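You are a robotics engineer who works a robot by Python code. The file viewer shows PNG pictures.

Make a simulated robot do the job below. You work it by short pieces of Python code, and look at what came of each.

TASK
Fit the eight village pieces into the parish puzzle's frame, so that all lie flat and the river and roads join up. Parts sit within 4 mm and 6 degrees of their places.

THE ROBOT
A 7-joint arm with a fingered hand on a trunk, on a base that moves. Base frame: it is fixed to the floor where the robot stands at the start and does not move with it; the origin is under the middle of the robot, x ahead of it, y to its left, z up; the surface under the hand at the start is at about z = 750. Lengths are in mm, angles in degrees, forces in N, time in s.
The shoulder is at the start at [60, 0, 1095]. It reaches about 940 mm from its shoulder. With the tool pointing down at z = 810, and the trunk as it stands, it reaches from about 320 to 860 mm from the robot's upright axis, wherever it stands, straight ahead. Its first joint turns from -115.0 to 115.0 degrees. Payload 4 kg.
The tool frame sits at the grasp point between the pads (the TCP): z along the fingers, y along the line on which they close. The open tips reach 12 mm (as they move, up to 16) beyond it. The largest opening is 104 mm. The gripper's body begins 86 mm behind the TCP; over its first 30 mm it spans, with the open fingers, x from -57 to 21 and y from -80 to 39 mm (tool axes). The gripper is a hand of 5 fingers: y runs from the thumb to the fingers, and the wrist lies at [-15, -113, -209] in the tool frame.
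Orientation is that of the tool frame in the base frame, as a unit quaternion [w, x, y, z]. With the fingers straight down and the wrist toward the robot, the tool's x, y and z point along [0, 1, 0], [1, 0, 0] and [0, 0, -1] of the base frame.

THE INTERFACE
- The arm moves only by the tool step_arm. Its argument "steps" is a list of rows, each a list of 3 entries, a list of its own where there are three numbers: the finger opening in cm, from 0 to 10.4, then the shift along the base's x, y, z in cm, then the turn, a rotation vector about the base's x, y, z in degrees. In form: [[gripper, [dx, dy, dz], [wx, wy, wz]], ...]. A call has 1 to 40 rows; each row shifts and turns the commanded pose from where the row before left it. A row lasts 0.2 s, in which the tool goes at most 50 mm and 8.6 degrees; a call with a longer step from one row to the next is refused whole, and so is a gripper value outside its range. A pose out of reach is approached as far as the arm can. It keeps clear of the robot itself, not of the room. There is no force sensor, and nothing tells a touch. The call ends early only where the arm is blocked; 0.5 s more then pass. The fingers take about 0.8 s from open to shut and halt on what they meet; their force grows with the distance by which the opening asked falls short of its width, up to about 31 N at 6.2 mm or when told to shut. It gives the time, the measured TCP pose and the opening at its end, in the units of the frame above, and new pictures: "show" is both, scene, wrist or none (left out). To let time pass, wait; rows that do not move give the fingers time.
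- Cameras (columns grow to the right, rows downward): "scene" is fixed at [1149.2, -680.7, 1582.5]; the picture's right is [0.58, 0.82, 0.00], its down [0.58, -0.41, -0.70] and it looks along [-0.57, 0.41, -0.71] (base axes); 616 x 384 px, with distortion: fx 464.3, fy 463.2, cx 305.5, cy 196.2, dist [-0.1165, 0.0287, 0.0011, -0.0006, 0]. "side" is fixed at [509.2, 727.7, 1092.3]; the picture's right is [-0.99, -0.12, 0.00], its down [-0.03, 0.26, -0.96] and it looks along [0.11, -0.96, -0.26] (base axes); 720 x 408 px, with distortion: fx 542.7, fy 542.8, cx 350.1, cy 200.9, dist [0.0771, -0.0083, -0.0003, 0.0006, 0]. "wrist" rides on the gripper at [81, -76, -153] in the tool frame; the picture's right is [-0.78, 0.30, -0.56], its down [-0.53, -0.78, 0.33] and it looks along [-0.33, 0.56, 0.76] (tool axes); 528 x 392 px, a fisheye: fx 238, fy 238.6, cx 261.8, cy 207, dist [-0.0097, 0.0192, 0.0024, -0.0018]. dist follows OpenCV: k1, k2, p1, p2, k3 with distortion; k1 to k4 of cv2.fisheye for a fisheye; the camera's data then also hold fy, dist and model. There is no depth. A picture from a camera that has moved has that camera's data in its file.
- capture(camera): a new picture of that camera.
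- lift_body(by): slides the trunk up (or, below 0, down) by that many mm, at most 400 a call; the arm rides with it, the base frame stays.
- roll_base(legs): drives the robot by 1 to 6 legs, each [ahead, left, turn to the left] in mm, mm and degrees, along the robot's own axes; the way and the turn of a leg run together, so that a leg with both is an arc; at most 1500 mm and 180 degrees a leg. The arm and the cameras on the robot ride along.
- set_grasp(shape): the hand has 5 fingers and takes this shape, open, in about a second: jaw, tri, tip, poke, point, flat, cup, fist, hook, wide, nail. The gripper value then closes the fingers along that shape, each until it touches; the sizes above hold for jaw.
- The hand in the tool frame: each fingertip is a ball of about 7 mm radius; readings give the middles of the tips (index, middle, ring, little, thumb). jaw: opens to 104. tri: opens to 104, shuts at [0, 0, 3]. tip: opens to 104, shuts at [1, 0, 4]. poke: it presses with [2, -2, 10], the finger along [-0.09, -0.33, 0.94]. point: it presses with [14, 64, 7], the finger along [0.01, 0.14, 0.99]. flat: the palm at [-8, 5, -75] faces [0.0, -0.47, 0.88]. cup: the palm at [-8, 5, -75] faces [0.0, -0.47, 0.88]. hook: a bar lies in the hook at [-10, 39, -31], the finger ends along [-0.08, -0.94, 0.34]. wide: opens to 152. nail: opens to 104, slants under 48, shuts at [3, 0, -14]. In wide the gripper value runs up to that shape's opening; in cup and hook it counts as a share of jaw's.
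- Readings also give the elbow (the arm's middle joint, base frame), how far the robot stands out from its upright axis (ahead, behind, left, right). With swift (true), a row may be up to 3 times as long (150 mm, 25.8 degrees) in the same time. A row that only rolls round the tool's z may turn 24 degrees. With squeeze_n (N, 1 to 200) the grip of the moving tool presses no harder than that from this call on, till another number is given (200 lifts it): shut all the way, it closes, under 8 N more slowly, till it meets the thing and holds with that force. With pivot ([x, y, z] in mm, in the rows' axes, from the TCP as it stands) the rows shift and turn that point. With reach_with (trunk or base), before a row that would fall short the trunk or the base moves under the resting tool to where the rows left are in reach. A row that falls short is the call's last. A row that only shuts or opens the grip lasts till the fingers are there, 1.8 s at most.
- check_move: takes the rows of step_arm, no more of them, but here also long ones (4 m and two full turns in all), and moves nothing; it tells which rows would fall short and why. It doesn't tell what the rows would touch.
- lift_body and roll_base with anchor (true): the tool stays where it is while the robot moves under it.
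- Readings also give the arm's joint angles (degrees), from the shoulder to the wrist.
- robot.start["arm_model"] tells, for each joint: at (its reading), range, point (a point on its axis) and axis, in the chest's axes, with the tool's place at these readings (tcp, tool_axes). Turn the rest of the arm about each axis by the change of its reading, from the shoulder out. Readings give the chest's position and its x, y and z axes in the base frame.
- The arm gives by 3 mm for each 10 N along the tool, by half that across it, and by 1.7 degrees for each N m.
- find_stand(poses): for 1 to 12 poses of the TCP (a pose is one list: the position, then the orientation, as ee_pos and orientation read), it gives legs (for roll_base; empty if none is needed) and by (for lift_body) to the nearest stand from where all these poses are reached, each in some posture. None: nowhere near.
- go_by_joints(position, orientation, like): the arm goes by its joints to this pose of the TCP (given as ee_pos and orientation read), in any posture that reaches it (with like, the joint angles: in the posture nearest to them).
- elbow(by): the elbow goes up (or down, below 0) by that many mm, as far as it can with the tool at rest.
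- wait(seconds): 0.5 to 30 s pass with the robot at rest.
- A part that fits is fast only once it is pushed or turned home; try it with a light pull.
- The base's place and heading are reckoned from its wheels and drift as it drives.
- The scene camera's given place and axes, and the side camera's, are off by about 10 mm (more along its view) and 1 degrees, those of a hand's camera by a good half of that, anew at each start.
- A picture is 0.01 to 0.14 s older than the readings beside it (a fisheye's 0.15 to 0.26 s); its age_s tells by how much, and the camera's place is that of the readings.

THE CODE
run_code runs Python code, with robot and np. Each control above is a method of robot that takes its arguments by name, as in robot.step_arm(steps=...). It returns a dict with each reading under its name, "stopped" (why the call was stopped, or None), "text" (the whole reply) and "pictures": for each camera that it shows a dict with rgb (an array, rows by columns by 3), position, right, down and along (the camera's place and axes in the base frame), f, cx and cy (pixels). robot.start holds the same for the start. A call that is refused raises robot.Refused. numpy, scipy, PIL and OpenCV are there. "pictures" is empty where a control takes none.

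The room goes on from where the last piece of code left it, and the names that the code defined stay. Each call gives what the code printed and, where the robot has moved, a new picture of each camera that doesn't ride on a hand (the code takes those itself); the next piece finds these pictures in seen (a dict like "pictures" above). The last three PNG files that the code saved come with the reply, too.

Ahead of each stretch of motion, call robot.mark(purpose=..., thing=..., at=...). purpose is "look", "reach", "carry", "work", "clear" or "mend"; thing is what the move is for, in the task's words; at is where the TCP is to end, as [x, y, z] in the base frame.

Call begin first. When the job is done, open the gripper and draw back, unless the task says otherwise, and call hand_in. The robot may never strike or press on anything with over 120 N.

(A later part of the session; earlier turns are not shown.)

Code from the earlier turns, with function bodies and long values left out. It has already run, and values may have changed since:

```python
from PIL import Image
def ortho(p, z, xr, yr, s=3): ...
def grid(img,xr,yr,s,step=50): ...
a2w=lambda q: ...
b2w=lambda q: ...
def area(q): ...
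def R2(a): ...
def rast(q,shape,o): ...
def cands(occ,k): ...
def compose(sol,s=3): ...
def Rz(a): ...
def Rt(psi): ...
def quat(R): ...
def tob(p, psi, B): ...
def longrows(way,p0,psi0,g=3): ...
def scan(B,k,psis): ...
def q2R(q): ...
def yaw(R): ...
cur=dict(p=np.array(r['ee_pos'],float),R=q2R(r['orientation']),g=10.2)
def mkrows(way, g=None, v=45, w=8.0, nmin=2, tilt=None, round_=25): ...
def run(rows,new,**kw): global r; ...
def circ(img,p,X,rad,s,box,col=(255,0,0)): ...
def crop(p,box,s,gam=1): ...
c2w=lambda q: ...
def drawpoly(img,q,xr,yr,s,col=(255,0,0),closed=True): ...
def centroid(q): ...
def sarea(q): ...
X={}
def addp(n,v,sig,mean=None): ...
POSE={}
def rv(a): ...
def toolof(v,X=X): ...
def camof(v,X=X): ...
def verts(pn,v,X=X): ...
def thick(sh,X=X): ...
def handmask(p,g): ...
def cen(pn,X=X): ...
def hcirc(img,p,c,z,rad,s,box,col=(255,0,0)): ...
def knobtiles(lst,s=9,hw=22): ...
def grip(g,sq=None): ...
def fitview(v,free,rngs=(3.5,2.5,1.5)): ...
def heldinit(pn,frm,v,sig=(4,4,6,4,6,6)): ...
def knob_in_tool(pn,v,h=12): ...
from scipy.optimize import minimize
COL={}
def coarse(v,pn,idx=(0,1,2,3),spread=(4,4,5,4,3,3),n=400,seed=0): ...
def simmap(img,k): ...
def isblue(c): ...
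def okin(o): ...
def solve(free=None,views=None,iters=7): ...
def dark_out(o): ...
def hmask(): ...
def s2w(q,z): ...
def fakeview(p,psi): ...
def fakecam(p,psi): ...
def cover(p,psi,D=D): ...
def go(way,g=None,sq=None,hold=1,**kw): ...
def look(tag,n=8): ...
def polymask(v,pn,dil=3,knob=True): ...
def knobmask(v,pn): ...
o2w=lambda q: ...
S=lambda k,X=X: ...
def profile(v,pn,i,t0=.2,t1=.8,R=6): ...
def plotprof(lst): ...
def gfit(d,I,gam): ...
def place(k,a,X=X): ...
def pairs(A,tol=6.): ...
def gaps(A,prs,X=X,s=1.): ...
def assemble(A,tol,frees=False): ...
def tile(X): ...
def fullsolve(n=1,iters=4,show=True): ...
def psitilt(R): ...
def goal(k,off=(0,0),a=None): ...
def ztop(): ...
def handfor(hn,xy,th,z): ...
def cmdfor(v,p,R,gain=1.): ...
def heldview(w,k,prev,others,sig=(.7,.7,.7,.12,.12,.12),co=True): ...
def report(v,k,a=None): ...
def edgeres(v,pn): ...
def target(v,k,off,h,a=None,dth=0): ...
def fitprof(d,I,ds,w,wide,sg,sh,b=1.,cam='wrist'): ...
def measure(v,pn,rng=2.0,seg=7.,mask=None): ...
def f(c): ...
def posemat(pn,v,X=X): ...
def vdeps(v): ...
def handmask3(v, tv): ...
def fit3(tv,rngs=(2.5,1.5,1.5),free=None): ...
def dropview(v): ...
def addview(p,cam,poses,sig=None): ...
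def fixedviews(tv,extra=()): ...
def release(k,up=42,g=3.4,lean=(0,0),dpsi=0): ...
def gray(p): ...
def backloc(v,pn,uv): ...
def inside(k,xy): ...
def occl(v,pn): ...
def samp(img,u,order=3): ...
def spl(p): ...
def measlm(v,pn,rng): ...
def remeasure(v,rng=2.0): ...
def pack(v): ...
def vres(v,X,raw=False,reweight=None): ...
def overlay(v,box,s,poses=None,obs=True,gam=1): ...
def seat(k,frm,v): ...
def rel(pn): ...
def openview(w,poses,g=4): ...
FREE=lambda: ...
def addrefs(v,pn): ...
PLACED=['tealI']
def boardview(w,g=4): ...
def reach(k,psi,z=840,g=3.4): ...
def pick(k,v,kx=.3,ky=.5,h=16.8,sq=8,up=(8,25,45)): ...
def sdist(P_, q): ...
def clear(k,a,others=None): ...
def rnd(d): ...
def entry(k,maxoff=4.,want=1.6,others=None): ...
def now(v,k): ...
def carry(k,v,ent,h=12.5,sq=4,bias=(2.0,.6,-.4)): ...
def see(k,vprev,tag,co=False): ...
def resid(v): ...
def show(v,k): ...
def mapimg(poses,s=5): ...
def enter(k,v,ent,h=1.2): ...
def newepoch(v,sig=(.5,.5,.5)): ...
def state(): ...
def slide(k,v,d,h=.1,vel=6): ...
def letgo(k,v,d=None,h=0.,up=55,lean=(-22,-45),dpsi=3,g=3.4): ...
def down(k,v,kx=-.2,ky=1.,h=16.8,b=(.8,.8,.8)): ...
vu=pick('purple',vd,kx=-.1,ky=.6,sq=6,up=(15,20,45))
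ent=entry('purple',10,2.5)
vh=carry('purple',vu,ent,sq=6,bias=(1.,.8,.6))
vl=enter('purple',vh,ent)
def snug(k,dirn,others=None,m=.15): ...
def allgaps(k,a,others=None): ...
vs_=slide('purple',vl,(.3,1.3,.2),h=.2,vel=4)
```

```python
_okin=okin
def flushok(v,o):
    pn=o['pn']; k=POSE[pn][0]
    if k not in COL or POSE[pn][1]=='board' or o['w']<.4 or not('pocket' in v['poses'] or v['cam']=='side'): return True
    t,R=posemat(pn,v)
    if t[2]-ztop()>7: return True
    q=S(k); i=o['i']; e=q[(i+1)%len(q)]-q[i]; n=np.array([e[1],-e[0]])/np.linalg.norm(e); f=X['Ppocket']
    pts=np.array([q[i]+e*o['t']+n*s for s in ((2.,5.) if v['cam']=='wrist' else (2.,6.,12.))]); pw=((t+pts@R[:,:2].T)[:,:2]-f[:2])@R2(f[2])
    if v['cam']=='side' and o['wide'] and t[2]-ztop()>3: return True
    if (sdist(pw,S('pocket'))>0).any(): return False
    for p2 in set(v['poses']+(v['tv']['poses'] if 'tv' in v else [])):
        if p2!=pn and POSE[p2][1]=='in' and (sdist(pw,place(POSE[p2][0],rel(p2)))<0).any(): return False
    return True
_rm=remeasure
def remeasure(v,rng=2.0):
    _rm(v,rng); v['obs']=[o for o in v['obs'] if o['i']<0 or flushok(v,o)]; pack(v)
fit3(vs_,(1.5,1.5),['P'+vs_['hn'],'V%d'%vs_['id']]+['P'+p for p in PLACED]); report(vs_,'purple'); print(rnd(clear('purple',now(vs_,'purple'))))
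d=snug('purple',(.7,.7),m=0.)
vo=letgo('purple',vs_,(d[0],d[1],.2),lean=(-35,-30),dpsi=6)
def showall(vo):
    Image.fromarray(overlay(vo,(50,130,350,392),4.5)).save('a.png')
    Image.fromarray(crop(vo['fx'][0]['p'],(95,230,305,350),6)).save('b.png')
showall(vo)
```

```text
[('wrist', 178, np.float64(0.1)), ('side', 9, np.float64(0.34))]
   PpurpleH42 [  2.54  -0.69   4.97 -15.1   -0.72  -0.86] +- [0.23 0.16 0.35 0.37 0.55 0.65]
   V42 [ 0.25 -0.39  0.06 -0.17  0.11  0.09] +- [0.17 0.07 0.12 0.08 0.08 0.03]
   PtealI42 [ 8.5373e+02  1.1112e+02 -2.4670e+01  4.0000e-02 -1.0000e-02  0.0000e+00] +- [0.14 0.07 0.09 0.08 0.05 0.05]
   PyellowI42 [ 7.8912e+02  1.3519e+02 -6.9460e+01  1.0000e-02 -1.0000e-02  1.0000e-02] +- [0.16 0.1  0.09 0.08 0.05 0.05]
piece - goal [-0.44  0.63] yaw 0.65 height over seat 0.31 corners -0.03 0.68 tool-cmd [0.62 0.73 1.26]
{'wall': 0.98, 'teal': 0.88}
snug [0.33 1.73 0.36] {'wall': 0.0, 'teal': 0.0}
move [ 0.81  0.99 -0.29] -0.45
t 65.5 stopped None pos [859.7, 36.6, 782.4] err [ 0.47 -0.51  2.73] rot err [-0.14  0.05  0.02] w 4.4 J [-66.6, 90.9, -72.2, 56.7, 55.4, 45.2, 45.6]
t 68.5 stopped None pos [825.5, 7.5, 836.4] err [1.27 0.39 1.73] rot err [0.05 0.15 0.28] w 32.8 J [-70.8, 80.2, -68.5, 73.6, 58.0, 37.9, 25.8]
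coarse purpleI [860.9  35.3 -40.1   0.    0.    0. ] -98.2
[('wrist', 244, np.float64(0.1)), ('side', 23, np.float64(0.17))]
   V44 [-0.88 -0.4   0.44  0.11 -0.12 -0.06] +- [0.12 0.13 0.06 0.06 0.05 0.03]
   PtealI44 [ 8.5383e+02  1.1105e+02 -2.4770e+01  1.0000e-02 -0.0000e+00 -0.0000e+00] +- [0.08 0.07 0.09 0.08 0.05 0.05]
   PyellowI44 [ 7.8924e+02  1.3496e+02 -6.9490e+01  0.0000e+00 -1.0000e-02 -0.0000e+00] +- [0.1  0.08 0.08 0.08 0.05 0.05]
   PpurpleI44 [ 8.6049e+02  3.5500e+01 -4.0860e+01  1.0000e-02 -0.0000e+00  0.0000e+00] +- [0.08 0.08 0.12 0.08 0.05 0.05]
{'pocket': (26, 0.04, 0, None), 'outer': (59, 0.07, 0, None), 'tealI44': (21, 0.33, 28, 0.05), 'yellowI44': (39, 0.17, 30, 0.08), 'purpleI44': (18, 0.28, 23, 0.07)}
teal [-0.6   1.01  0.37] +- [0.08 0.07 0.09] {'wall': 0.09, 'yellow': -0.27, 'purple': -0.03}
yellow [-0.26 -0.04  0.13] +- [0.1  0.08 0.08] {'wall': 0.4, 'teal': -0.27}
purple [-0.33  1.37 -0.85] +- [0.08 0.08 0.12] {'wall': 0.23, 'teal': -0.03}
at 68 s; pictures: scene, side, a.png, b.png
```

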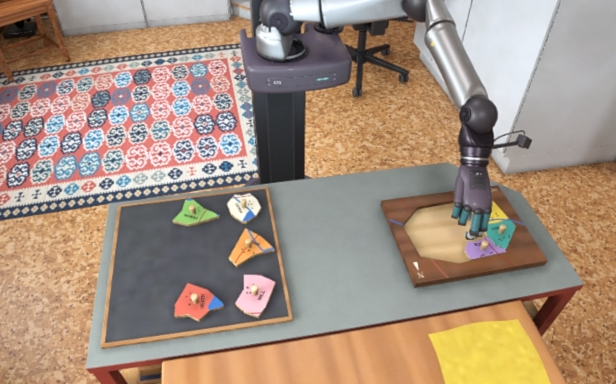

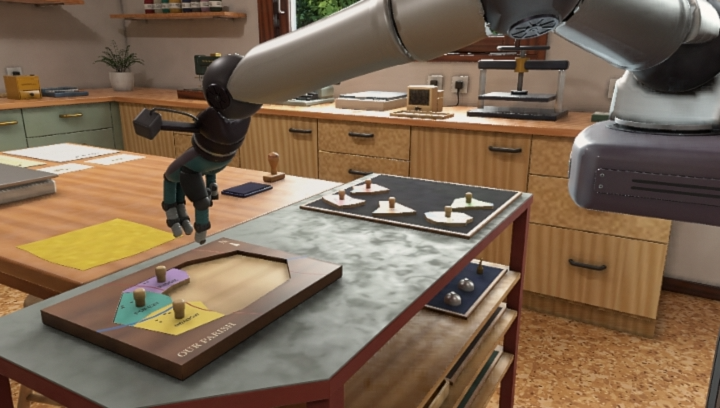

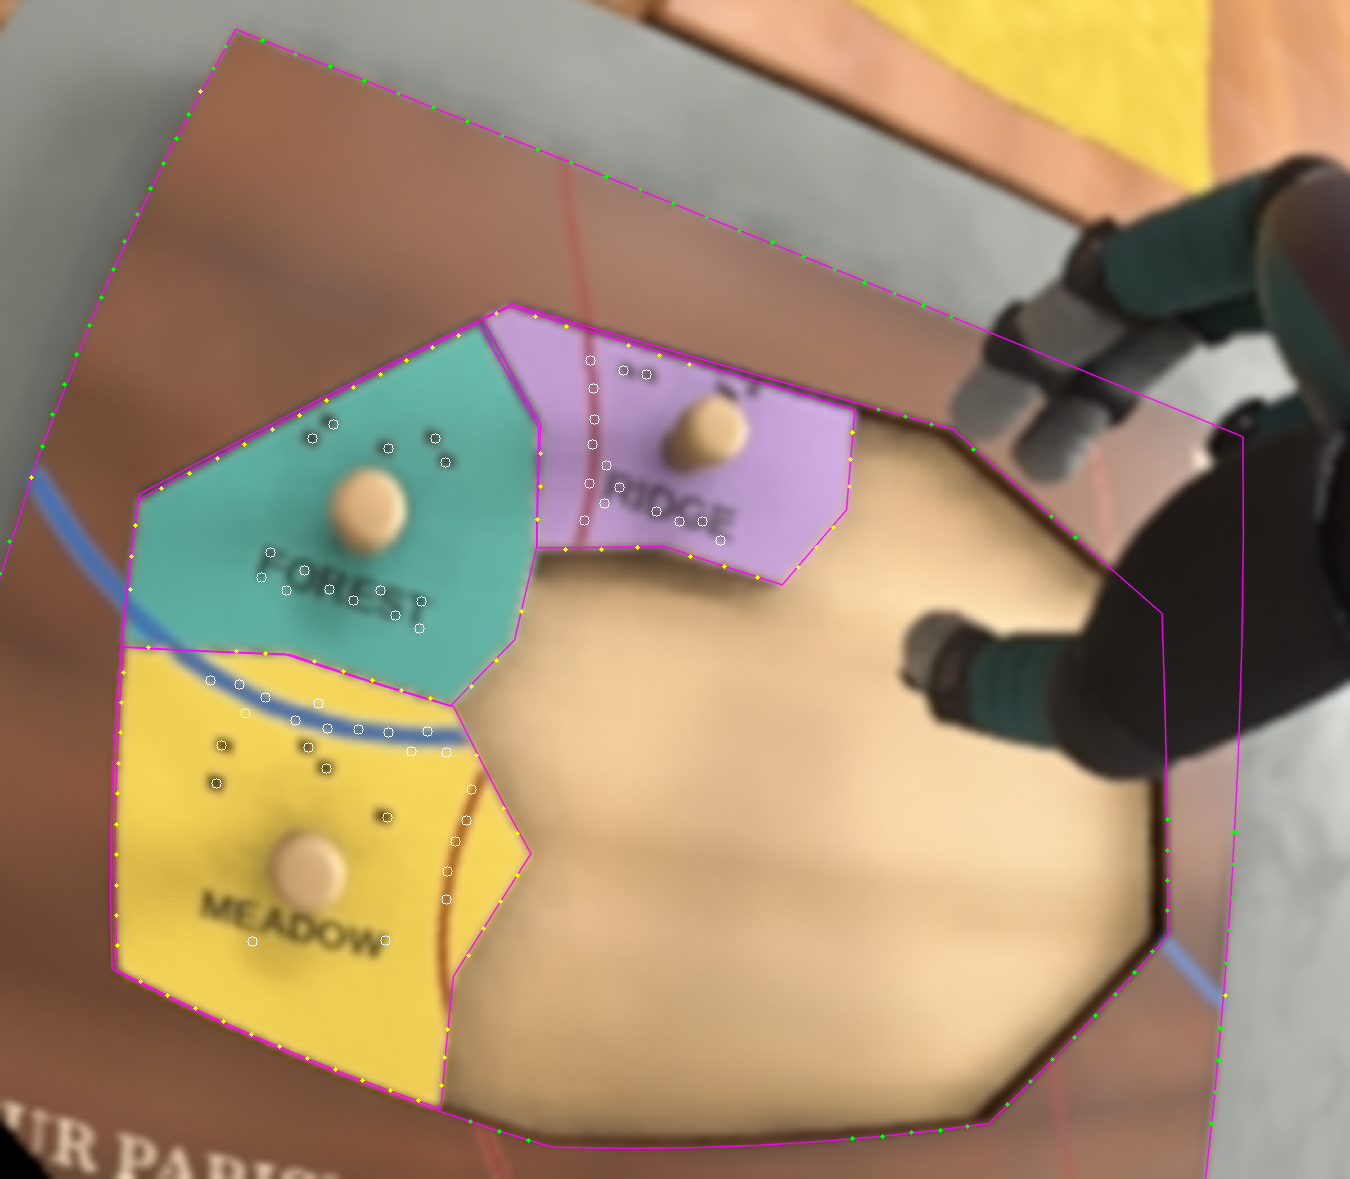

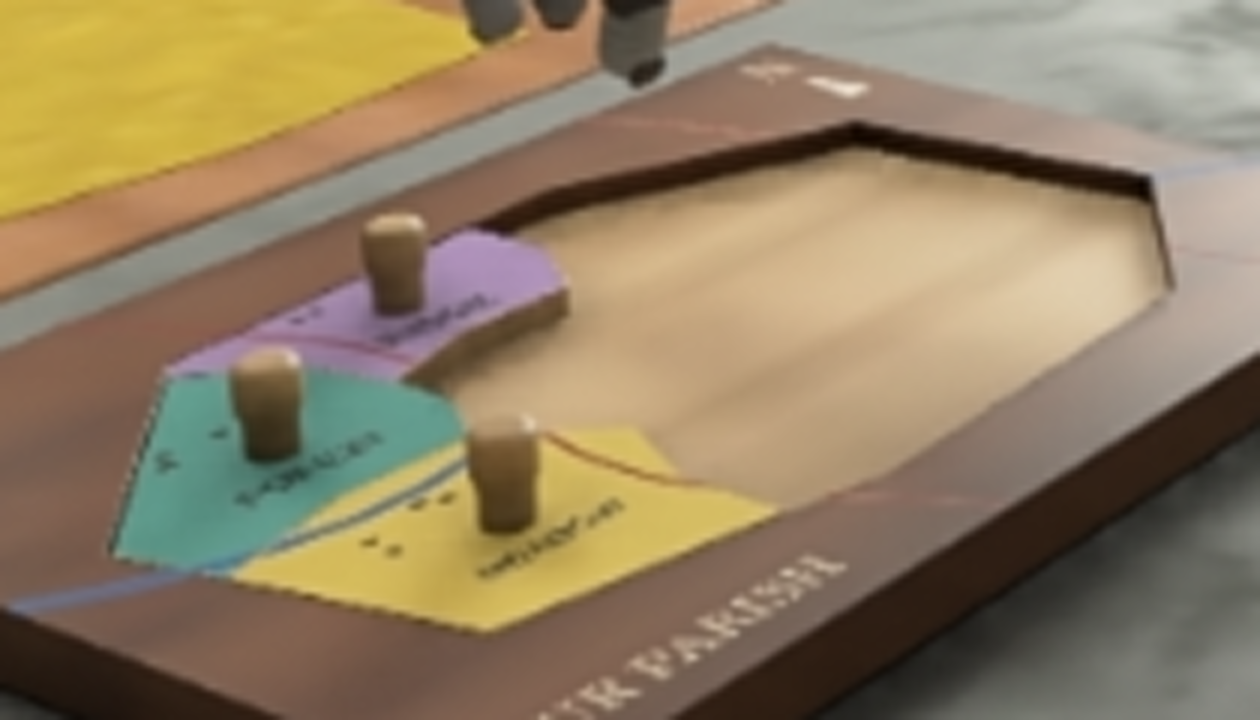

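```python
vp=reach('white',45)
e=vres(vp,X,True); assert np.median(np.abs(e))<.3 and sum(o['pn']=='white0' for o in vp['obs'])>15
Image.fromarray(overlay(vp,(100,100,400,392),4)).save('b.png')
fullsolve(1); print(addrefs(vp,'white0'))
vd=down('white',vp)
Image.fromarray(overlay(vd,(150,150,370,350),5)).save('a.png')
```

```text
t 73.1 stopped None pos [441.5, -344.1, 841.1] err [ 1.83 -0.69  1.1 ] rot err [ 0.3   0.12 -0.18] w 32.8 J [82.2, 63.6, 58.4, 105.7, -21.2, 45.2, -91.0]
white_pre n 60 med 0.071
   V46 [-1.88 -1.85  0.77 -0.12  0.   -0.12] +- [0.11 0.11 0.12 0.07 0.07 0.03]
{'red0': (3, 0.12), 'white0': (21, 0.06), 'green0': (36, 0.07)}
knob in tool [ 0.69  1.59 65.62]
zb [762.77] [0.38]
zf [765.5] [0.38]
gap [0.56 0.77] [0.13 0.14]
Cwrist [ 6.6  -7.73 -1.96  0.02  0.21  0.24] [0.25 0.24 0.34 0.03 0.03 0.04]
Ppocket [7.8936e+02 3.8720e+01 1.9000e-01] [0.93 0.93 0.37]
33
t 74.5 stopped None pos [439.9, -343.5, 778.6] err [ 1.25 -0.57  0.11] rot err [ 0.3   0.12 -0.18] w 32.8 J [79.4, 70.6, 52.5, 103.8, -24.8, 40.1, -93.4]
white_down n 75 med 0.097
   V47 [-0.45 -0.54  0.81 -0.02 -0.06 -0.06] +- [0.06 0.03 0.1  0.06 0.09 0.04]
{'white0': (46, 0.11), 'green0': (29, 0.07)}
knob in tool [-0.92  0.12  3.88]
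at 75 s; pictures: scene, side, b.png, a.png
```

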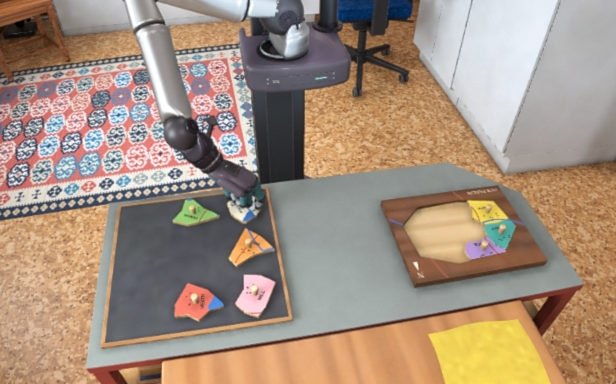

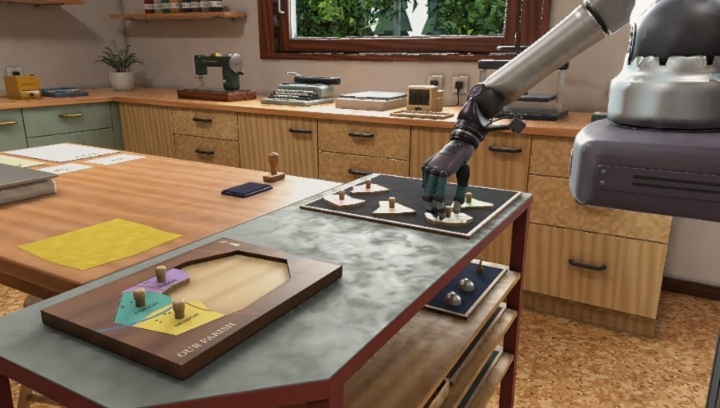

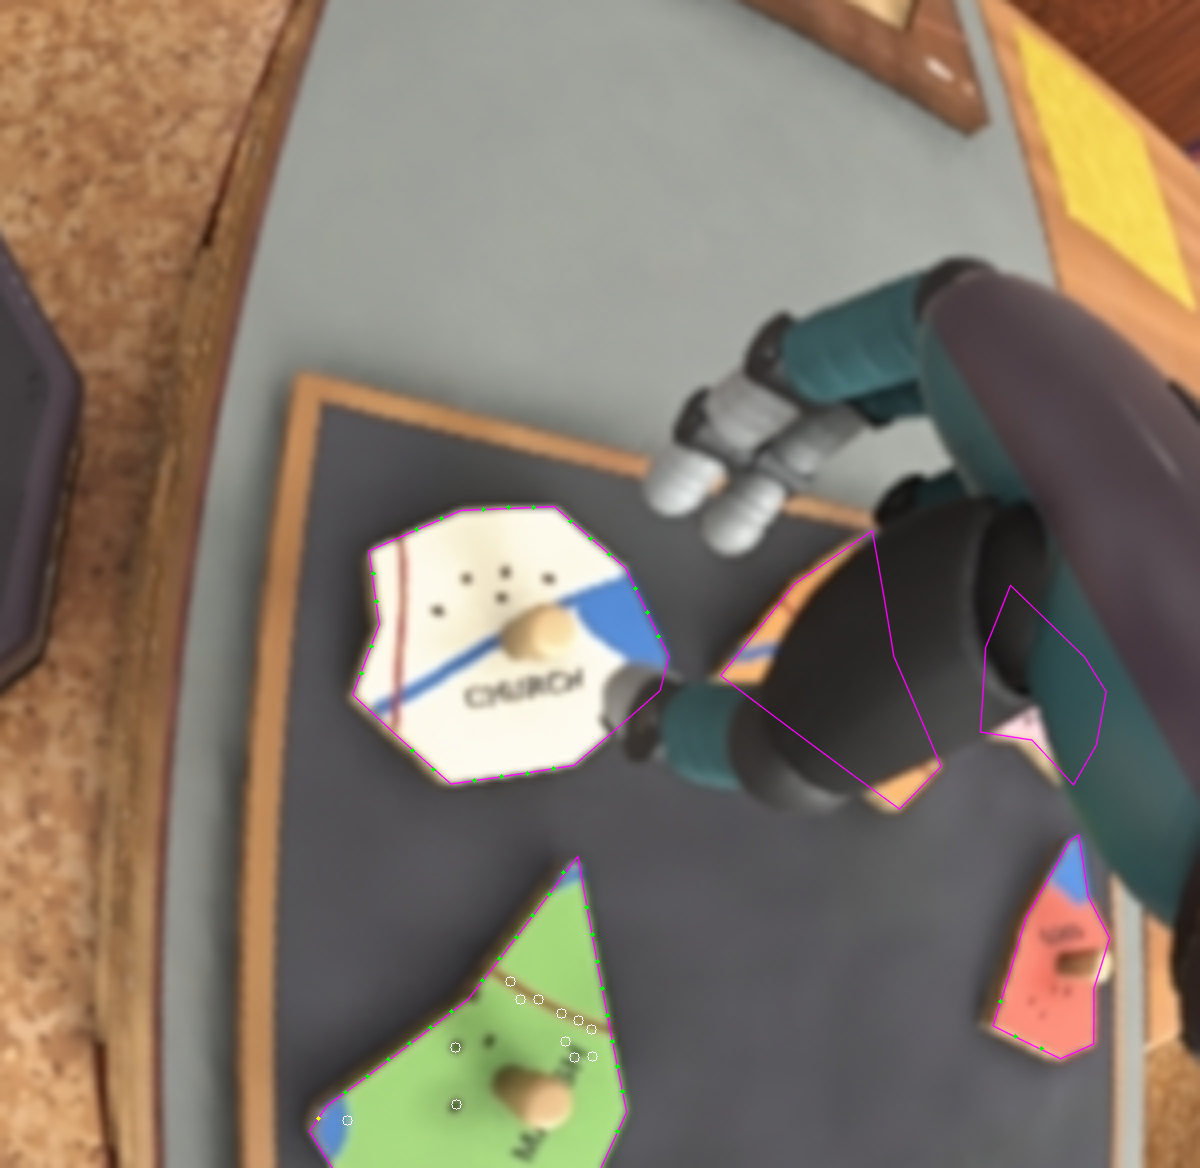

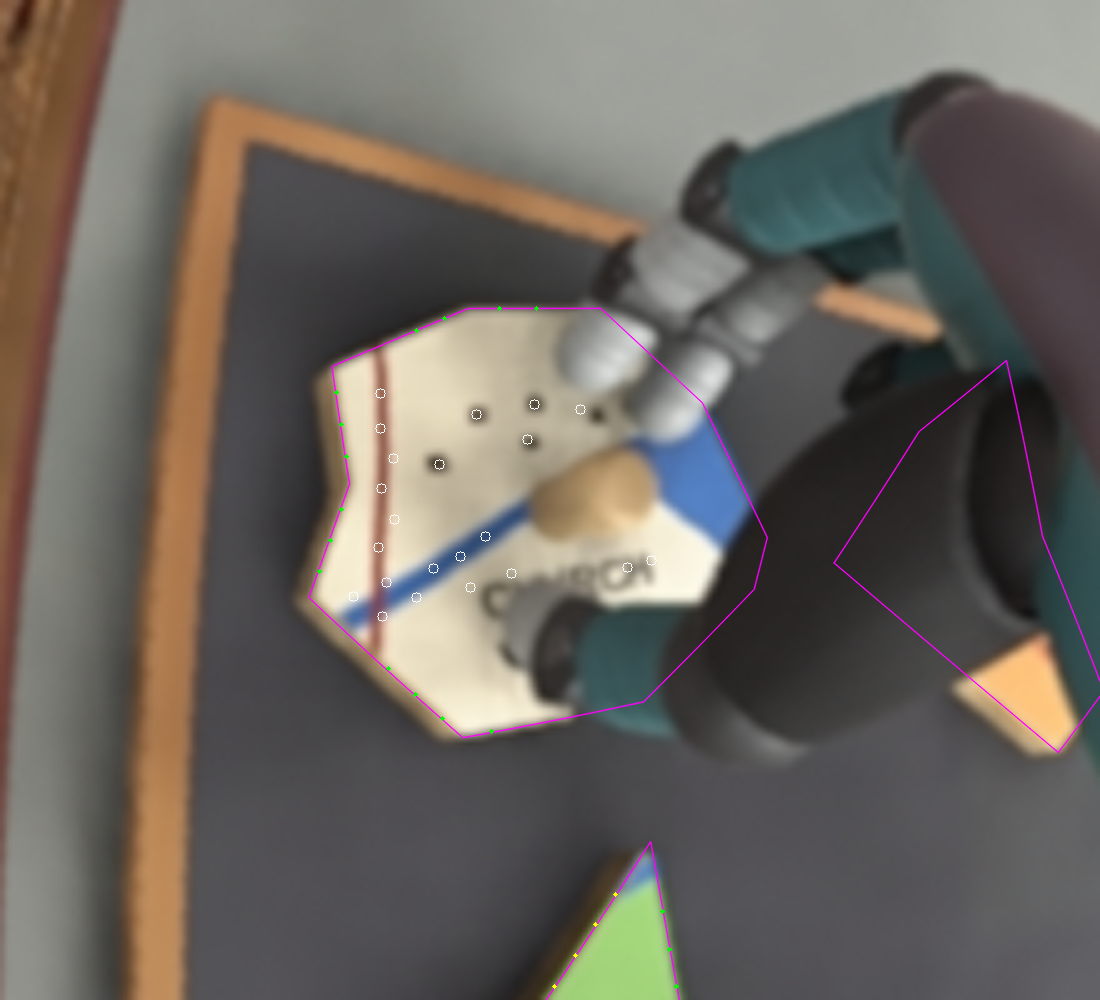

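```python
vu=pick('white',vd,kx=-.3,ky=.6,sq=6,up=(15,18,46))
Image.fromarray(overlay(vu,(180,180,340,330),7)).save('a.png')
for m in (6,10,14): ent=entry('white',m,2.2)
```

```text
t 76.5 stopped None pos [440.5, -342.5, 779.9] err [1.76 1.18 0.5 ] rot err [ 0.3   0.12 -0.18] w 7.4 J [79.4, 70.5, 52.7, 103.6, -24.7, 40.3, -93.4]
[ 0.09 -0.75  0.91] [[8.5, 9.4, 4.1], [-8.2, 6.9, 3.9], [-25.0, -6.9, -57.7], [-36.6, -8.2, -64.4], [0.0, -14.0, 1.9]]
t 77.8 stopped None pos [453.5, -325.4, 826.5] err [-0.24  0.28  1.1 ] rot err [ 0.3   0.12 -0.18] w 5.7 J [79.2, 64.4, 56.7, 107.4, -21.7, 40.9, -89.5]
[[8.5, 9.4, 4.1], [-8.4, 6.4, 3.5], [-25.3, -5.7, -62.6], [-36.2, -6.8, -67.3], [-0.2, -13.9, 3.5]]
coarse whiteH48 [  0.1   0.5 -42.3 -16.    0.    0. ] -57.2
white_up n 53 med 0.078
   PwhiteH48 [  1.    -0.45 -42.79 -16.86  -2.74  -0.76] +- [0.09 0.12 0.09 0.22 0.39 0.34]
white_up n 84 med 0.065
   V48 [-0.81 -2.22 -1.79 -0.07  0.09 -0.01] +- [0.11 0.18 0.29 0.08 0.09 0.04]
entry [-4.98 -3.25 -0.  ] {'wall': 49.43, 'teal': 6.09, 'yellow': 2.3, 'purple': 2.28} nominal {'wall': 45.89, 'teal': 0.37, 'yellow': 0.39, 'purple': -0.76}
entry [-4.97 -3.25 -0.  ] {'wall': 49.42, 'teal': 6.08, 'yellow': 2.31, 'purple': 2.27} nominal {'wall': 45.89, 'teal': 0.37, 'yellow': 0.39, 'purple': -0.76}
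entry [-4.97 -3.24  0.  ] {'wall': 49.42, 'teal': 6.08, 'yellow': 2.3, 'purple': 2.28} nominal {'wall': 45.89, 'teal': 0.37, 'yellow': 0.39, 'purple': -0.76}
at 78 s; pictures: scene, side, a.png
```

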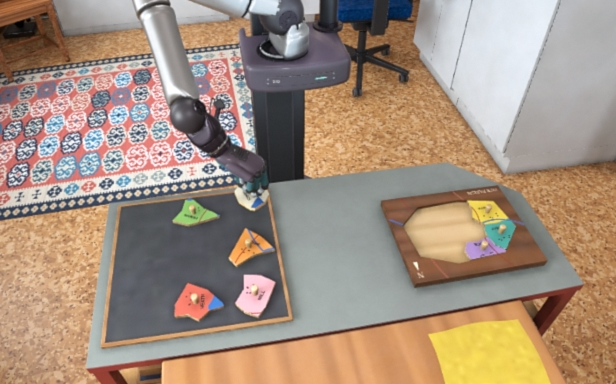

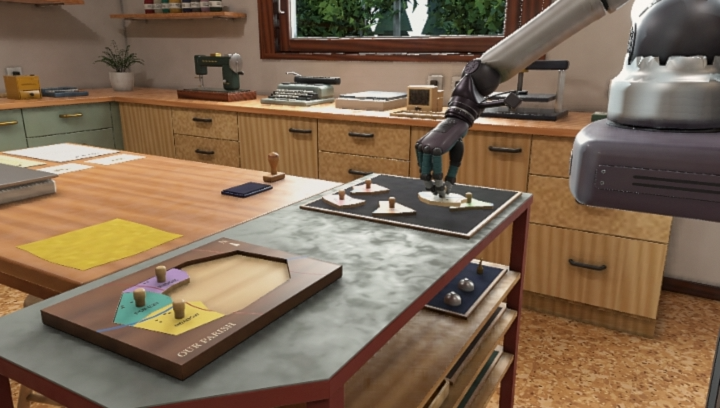

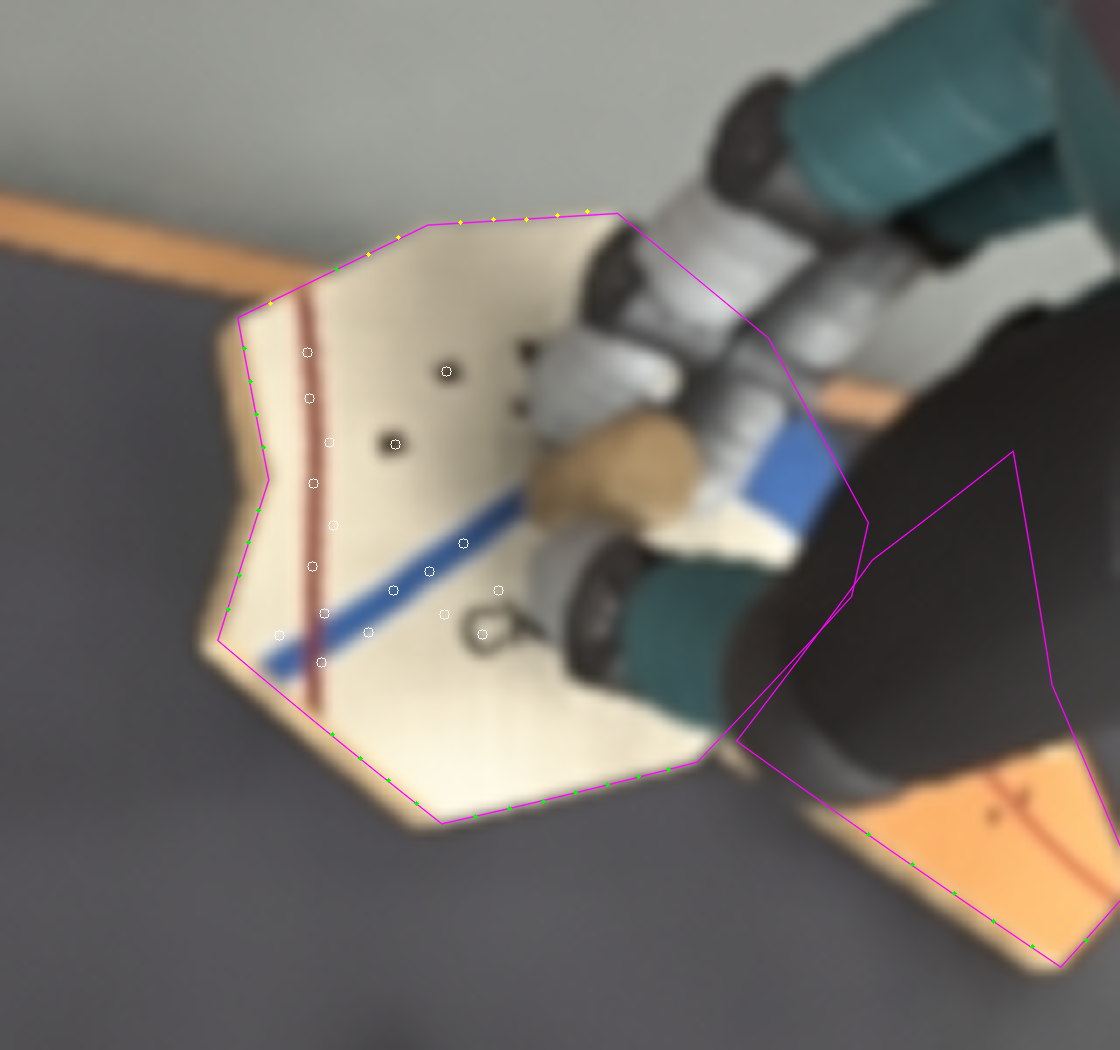

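```python
ent=entry('white',10,2.4)
vh=carry('white',vu,ent,h=13,sq=6,bias=(1.,.8,.3)); show(vh,'white')
```

```text
entry [-5.35 -3.53 -0.  ] {'wall': 49.68, 'teal': 6.51, 'yellow': 2.48, 'purple': 2.49} nominal {'wall': 45.89, 'teal': 0.37, 'yellow': 0.39, 'purple': -0.76}
to [794.6  46.3 795.5] -62.4 [ 1.95 -2.08  0.  ]
t 82.5 stopped None pos [795.0, 46.4, 795.3] err [ 0.35  0.12 -0.24] rot err [-0.29  0.12  0.16] w 5.6 J [-30.6, 66.9, 23.1, 68.6, 109.1, -60.8, -56.5]
[[8.8, 7.9, 5.0], [-9.2, 6.1, 4.0], [-24.3, -3.6, -65.2], [-37.7, -6.3, -71.2], [0.5, -13.1, 2.2]]
coarse whiteH49 [  3.3  -1.4 -43.3 -16.9  -2.7  -0.8] -60.6
[('wrist', 322, np.float64(0.14)), ('side', 16, np.float64(0.1))]
   PwhiteH49 [  2.16  -0.67 -43.8  -16.07  -1.96   0.28] +- [0.13 0.12 0.12 0.24 0.38 0.32]
   V49 [ 0.86 -1.    0.49  0.13 -0.06  0.  ] +- [0.03 0.03 0.05 0.03 0.03 0.02]
piece - goal [-5.26 -4.29] yaw -0.75 height over seat 12.34 corners 11.45 13.35 tool-cmd [ 0.81  1.24 -1.12]
clearance {'wall': 49.27, 'teal': 6.71, 'yellow': 3.17, 'purple': 2.19}
{'whiteH49': (28, 0.18, 24, 0.07), 'pocket': (22, 0.05, 0, None), 'outer': (81, 0.21, 0, None), 'tealI44': (30, 0.21, 27, 0.15), 'yellowI44': (43, 0.1, 30, 0.14), 'purpleI44': (12, 0.33, 25, 0.06)}
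at 82 s; pictures: scene, side, a.png, b.png
```

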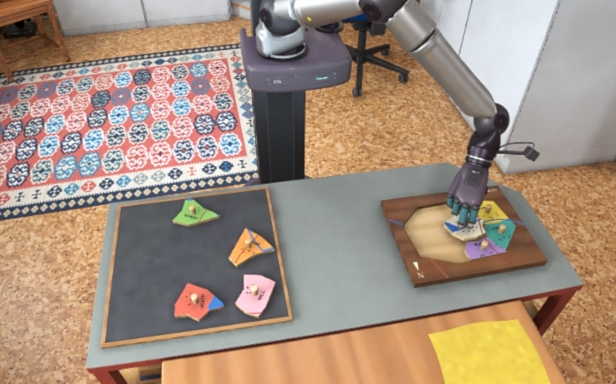

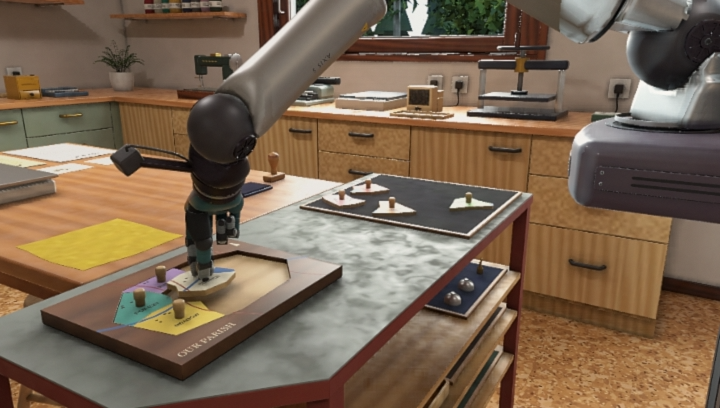

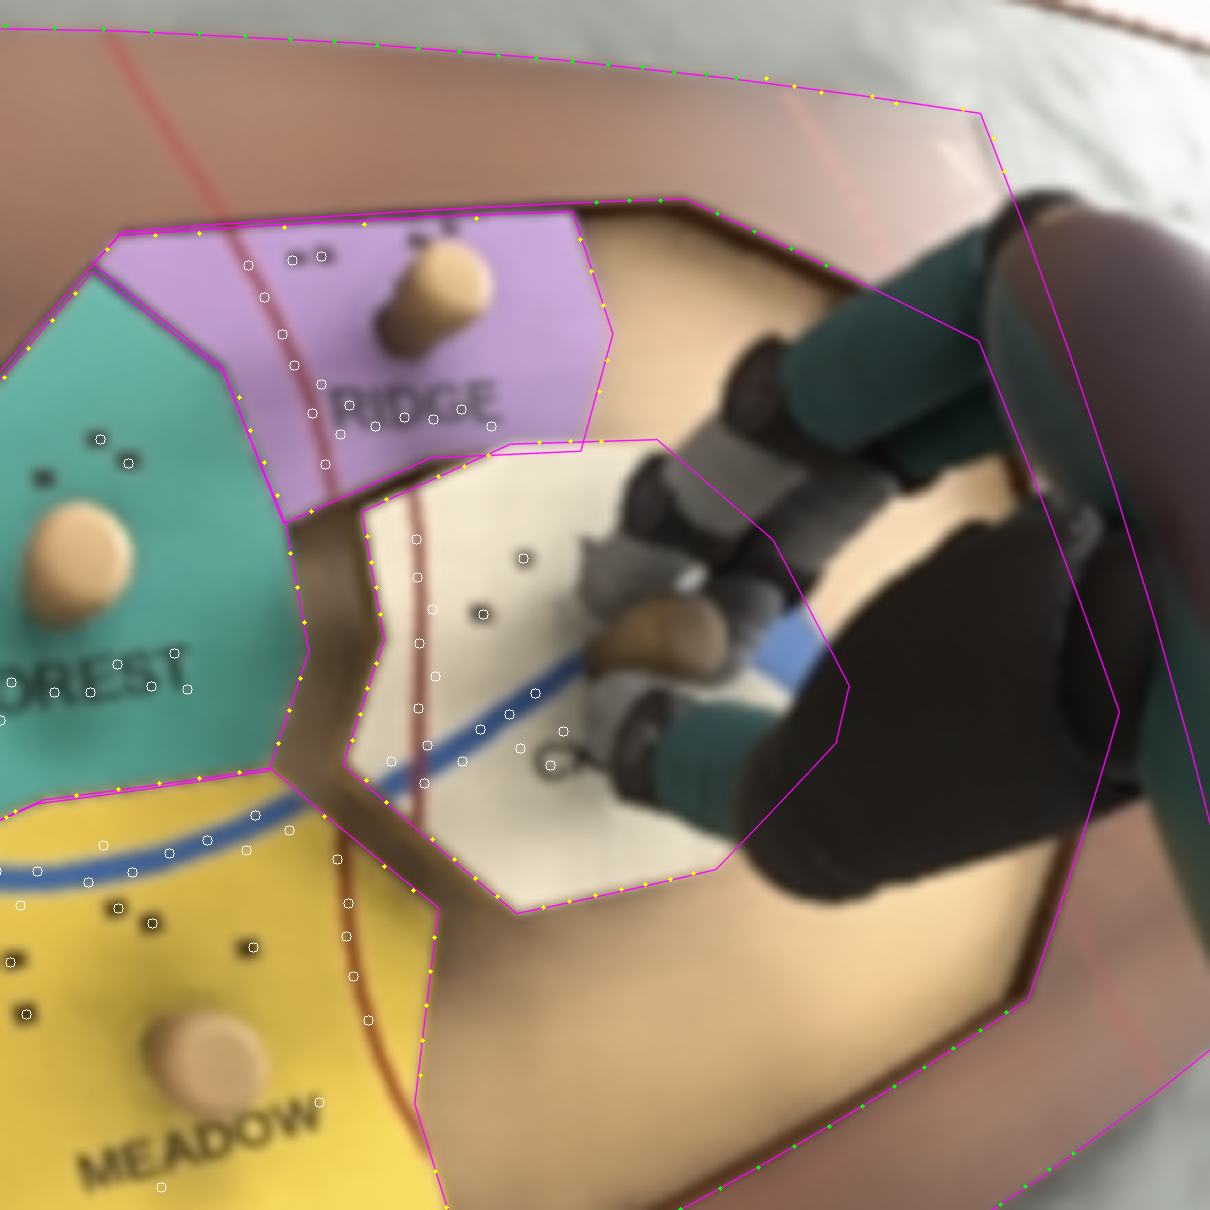

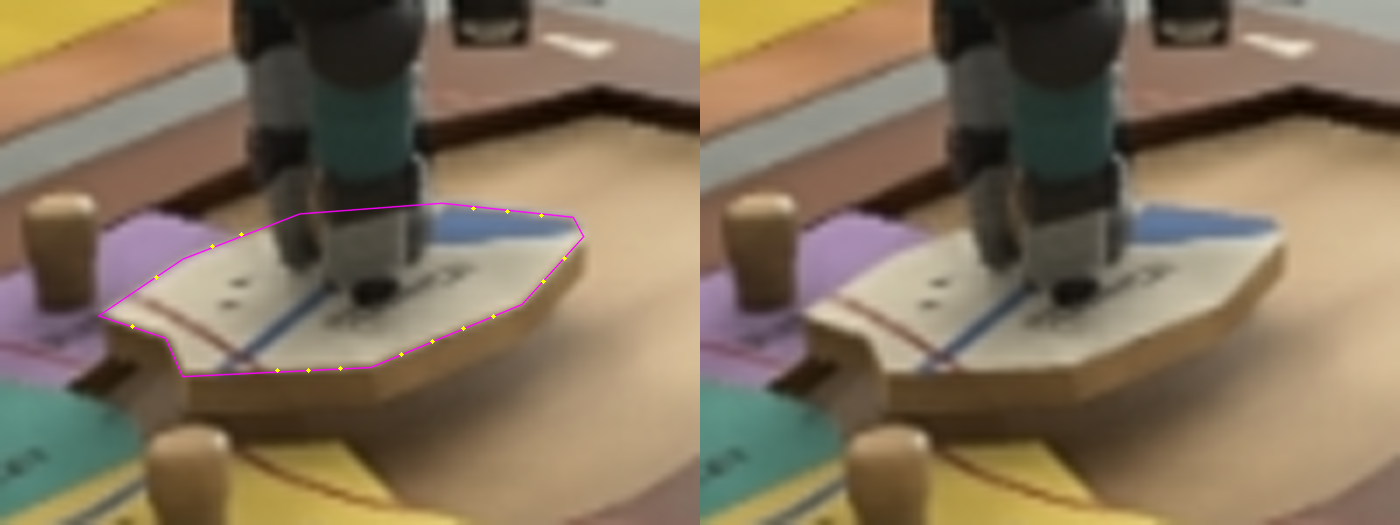

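```python
def insert(k,v,ent,d,h=.3,hl=1.0):
    p1,ps1,tl=target(v,k,(0,0),hl,a=X['A'+k]+ent); p2,ps2,_=target(v,k,(0,0),h,a=X['A'+k]+np.array(d)); c0=dict(cur)
    print('move',(p1-cur['p']).round(2),round(ps1-cur['psi'],2),'then',(p2-p1).round(2))
    rows,new=mkrows([(p1+[0,0,9.5-hl],ps1)],tilt=tl,v=10,w=5,nmin=1); cur.update(new)
    rows2,new=mkrows([(p1,ps1),(p2,ps2)],v=4.5,round_=1.5); cur.update(c0)
    rows=rows+rows2+[[0.,[0,0,0],[0,0,0]]]*2
    c=robot.check_move(steps=rows); assert c['text'].startswith('every'),c['text']
    run(rows,new); v2=see(k,v,'set')
    fr=newepoch(v2); fit3(v2,(2.5,1.5),['P'+v2['hn'],'V%d'%v2['id']]+fr); report(v2,k); print('clearance',rnd(clear(k,now(v2,k)))); state(); return v2
vs_=insert('white',vh,ent,(.3,.6,0),h=-.3,hl=.5); show(vs_,'white')
```

```text
move [ -0.1    1.06 -11.88] 0.76 then [ 5.64  4.15 -0.8 ]
t 84.3 stopped None pos [800.6, 53.2, 783.6] err [0.41 1.71 0.74] rot err [-0.06  0.08  0.12] w 5.6 J [-31.9, 69.3, 22.8, 65.9, 108.3, -61.4, -56.8]
[('wrist', 297, np.float64(0.14)), ('side', 11, np.float64(0.26))]
   PwhiteH51 [  2.08  -0.65 -43.83 -15.98  -1.94   0.35] +- [0.15 0.14 0.13 0.26 0.39 0.34]
   V51 [-0.41 -1.88 -0.9   0.12 -0.09  0.13] +- [0.03 0.03 0.04 0.03 0.03 0.02]
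piece - goal [-0.74  0.06] yaw -0.13 height over seat 1.04 corners 0.76 1.36 tool-cmd [-0.23  0.54  0.14]
clearance {'wall': 46.59, 'teal': 0.88, 'yellow': 0.13, 'purple': -0.02}
{'whiteH51': (12, 0.28, 24, 0.07), 'pocket': (22, 0.04, 0, None), 'outer': (81, 0.2, 0, None), 'tealI44': (26, 0.18, 25, 0.22), 'yellowI44': (41, 0.11, 29, 0.13), 'purpleI44': (12, 0.32, 25, 0.06)}
[('wrist', 296, np.float64(0.11)), ('side', 11, np.float64(0.25))]
   PwhiteH51 [  2.08  -0.65 -43.84 -15.97  -1.93   0.36] +- [0.16 0.14 0.13 0.26 0.39 0.34]
   V51 [-0.28 -1.7  -0.93  0.04 -0.05  0.09] +- [0.08 0.06 0.06 0.05 0.05 0.03]
   PtealI51 [ 8.5423e+02  1.1163e+02 -2.4530e+01  1.0000e-02 -1.0000e-02  0.0000e+00] +- [0.08 0.06 0.08 0.08 0.05 0.05]
   PyellowI51 [ 7.8945e+02  1.3544e+02 -6.9400e+01 -2.0000e-02 -0.0000e+00  0.0000e+00] +- [0.08 0.08 0.07 0.08 0.05 0.05]
   PpurpleI51 [ 8.6058e+02  3.5950e+01 -4.0800e+01  1.0000e-02 -1.0000e-02  0.0000e+00] +- [0.08 0.08 0.12 0.08 0.05 0.05]
piece - goal [-0.62  0.22] yaw -0.17 height over seat 1.02 corners 0.81 1.27 tool-cmd [-0.1   0.72  0.11]
clearance {'wall': 46.53, 'teal': 1.1, 'yellow': 0.13, 'purple': 0.06}
teal [-0.4   1.26  0.45] +- [0.08 0.06 0.08] {'wall': -0.18, 'yellow': -0.25, 'purple': -0.03}
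yellow [-0.21  0.06  0.22] +- [0.08 0.08 0.07] {'wall': 0.32, 'teal': -0.25}
purple [-0.15  1.54 -0.75] +- [0.08 0.08 0.12] {'wall': -0.01, 'teal': -0.03}
at 84 s; pictures: scene, side, a.png, b.png
```

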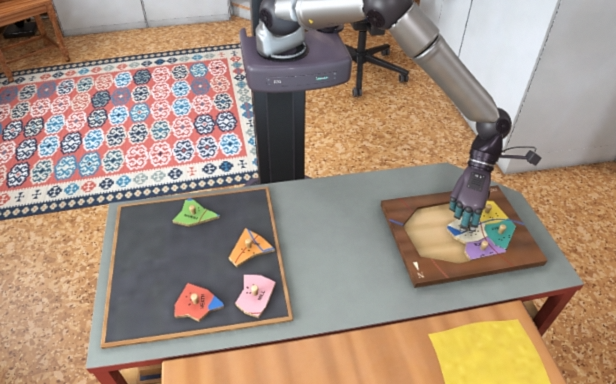

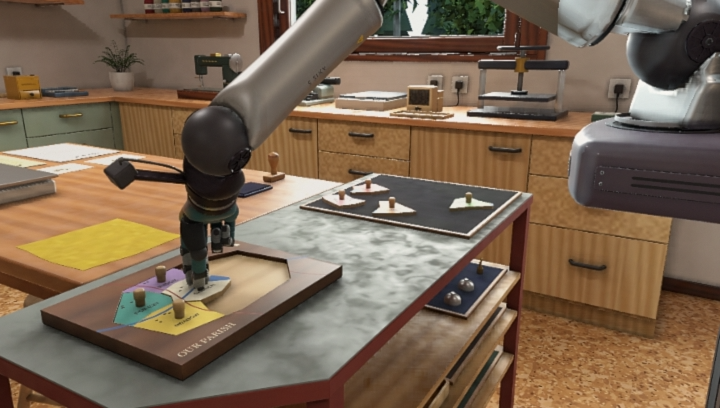

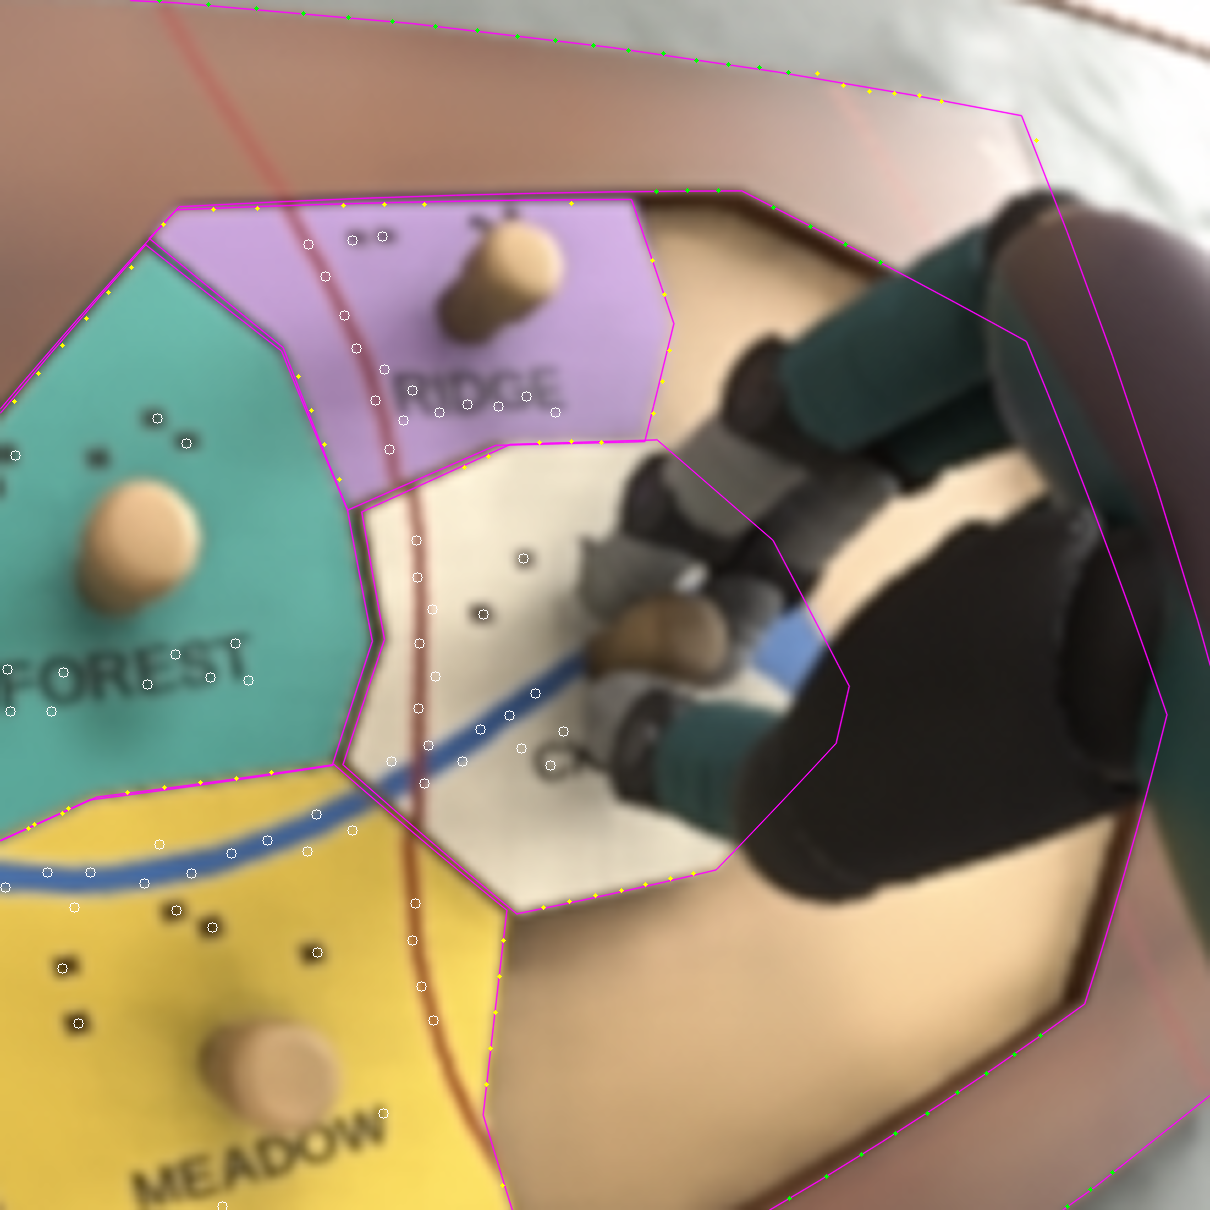

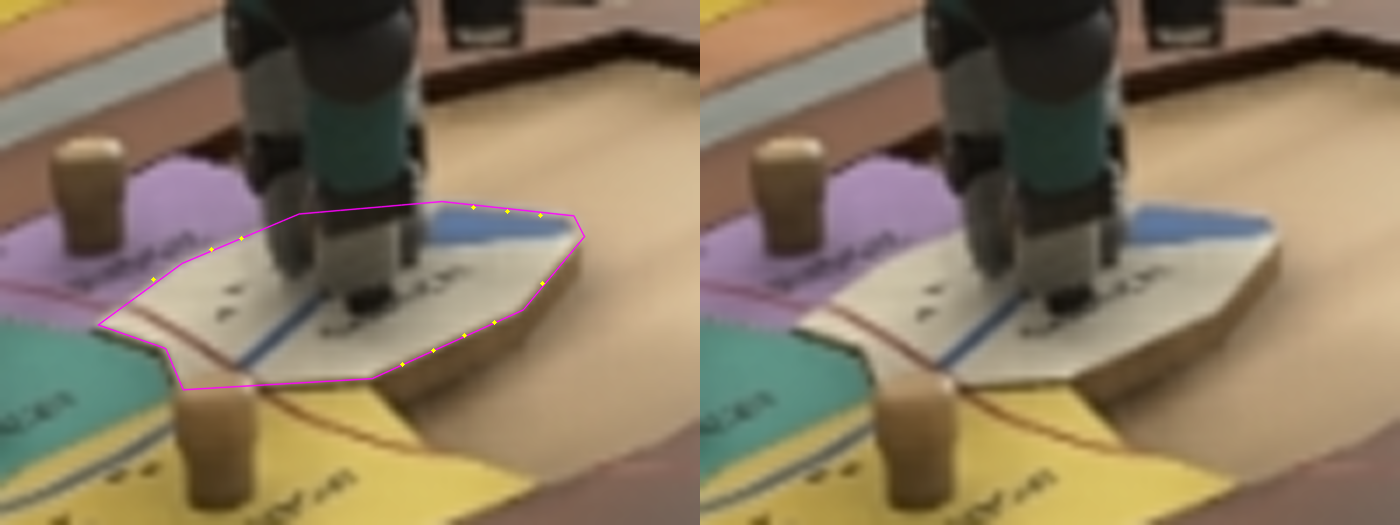

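```python
vo=letgo('white',vs_,(.4,.8,0),h=-.1,lean=(-14,-45),dpsi=0); showall(vo)
```

```text
move [ 1.02  0.66 -1.13] 0.17
t 85.1 stopped None pos [801.0, 51.6, 783.6] err [-0.21 -0.55  1.88] rot err [-0.05  0.08 -0.05] w 5.6 J [-31.9, 69.5, 22.8, 65.6, 108.2, -61.4, -56.9]
t 87.7 stopped None pos [788.2, 8.2, 838.4] err [0.99 1.05 1.68] rot err [0.   0.   0.06] w 36.1 J [-26.0, 60.8, 24.6, 73.3, 109.7, -62.3, -61.8]
[('wrist', 339, np.float64(0.1)), ('side', 25, np.float64(0.1))]
   V53 [-0.42 -0.21  0.18  0.13 -0.19  0.08] +- [0.11 0.12 0.05 0.05 0.05 0.02]
   PtealI53 [ 8.5420e+02  1.1133e+02 -2.4440e+01  1.0000e-02 -0.0000e+00 -0.0000e+00] +- [0.07 0.07 0.09 0.08 0.05 0.05]
   PyellowI53 [ 7.8926e+02  1.3535e+02 -6.9420e+01 -0.0000e+00 -1.0000e-02 -0.0000e+00] +- [0.08 0.07 0.07 0.08 0.05 0.05]
   PpurpleI53 [ 8.6073e+02  3.5510e+01 -4.0310e+01  0.0000e+00  0.0000e+00  1.0000e-02] +- [0.07 0.07 0.11 0.08 0.05 0.05]
   PwhiteI53 [ 8.0200e+02  5.1480e+01 -1.0493e+02  2.0000e-02 -0.0000e+00 -0.0000e+00] +- [0.07 0.08 0.06 0.08 0.05 0.05]
{'pocket': (26, 0.04, 0, None), 'outer': (81, 0.09, 0, None), 'tealI53': (30, 0.36, 28, 0.06), 'yellowI53': (37, 0.16, 32, 0.07), 'purpleI53': (15, 0.47, 25, 0.07), 'whiteI53': (20, 0.23, 45, 0.07)}
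teal [-0.44  0.96  0.54] +- [0.07 0.07 0.09] {'wall': 0.13, 'yellow': -0.03, 'purple': 0.28, 'white': -0.36}
yellow [-0.4  -0.03  0.21] +- [0.08 0.07 0.07] {'wall': 0.23, 'teal': -0.03, 'white': -0.56}
purple [-0.    1.1  -0.25] +- [0.07 0.07 0.11] {'wall': 0.25, 'teal': 0.28, 'white': 0.14}
white [0.35 1.37 0.25] +- [0.07 0.08 0.06] {'wall': 46.07, 'teal': -0.36, 'yellow': -0.56, 'purple': 0.14}
at 88 s; pictures: scene, side, a.png, b.png
```

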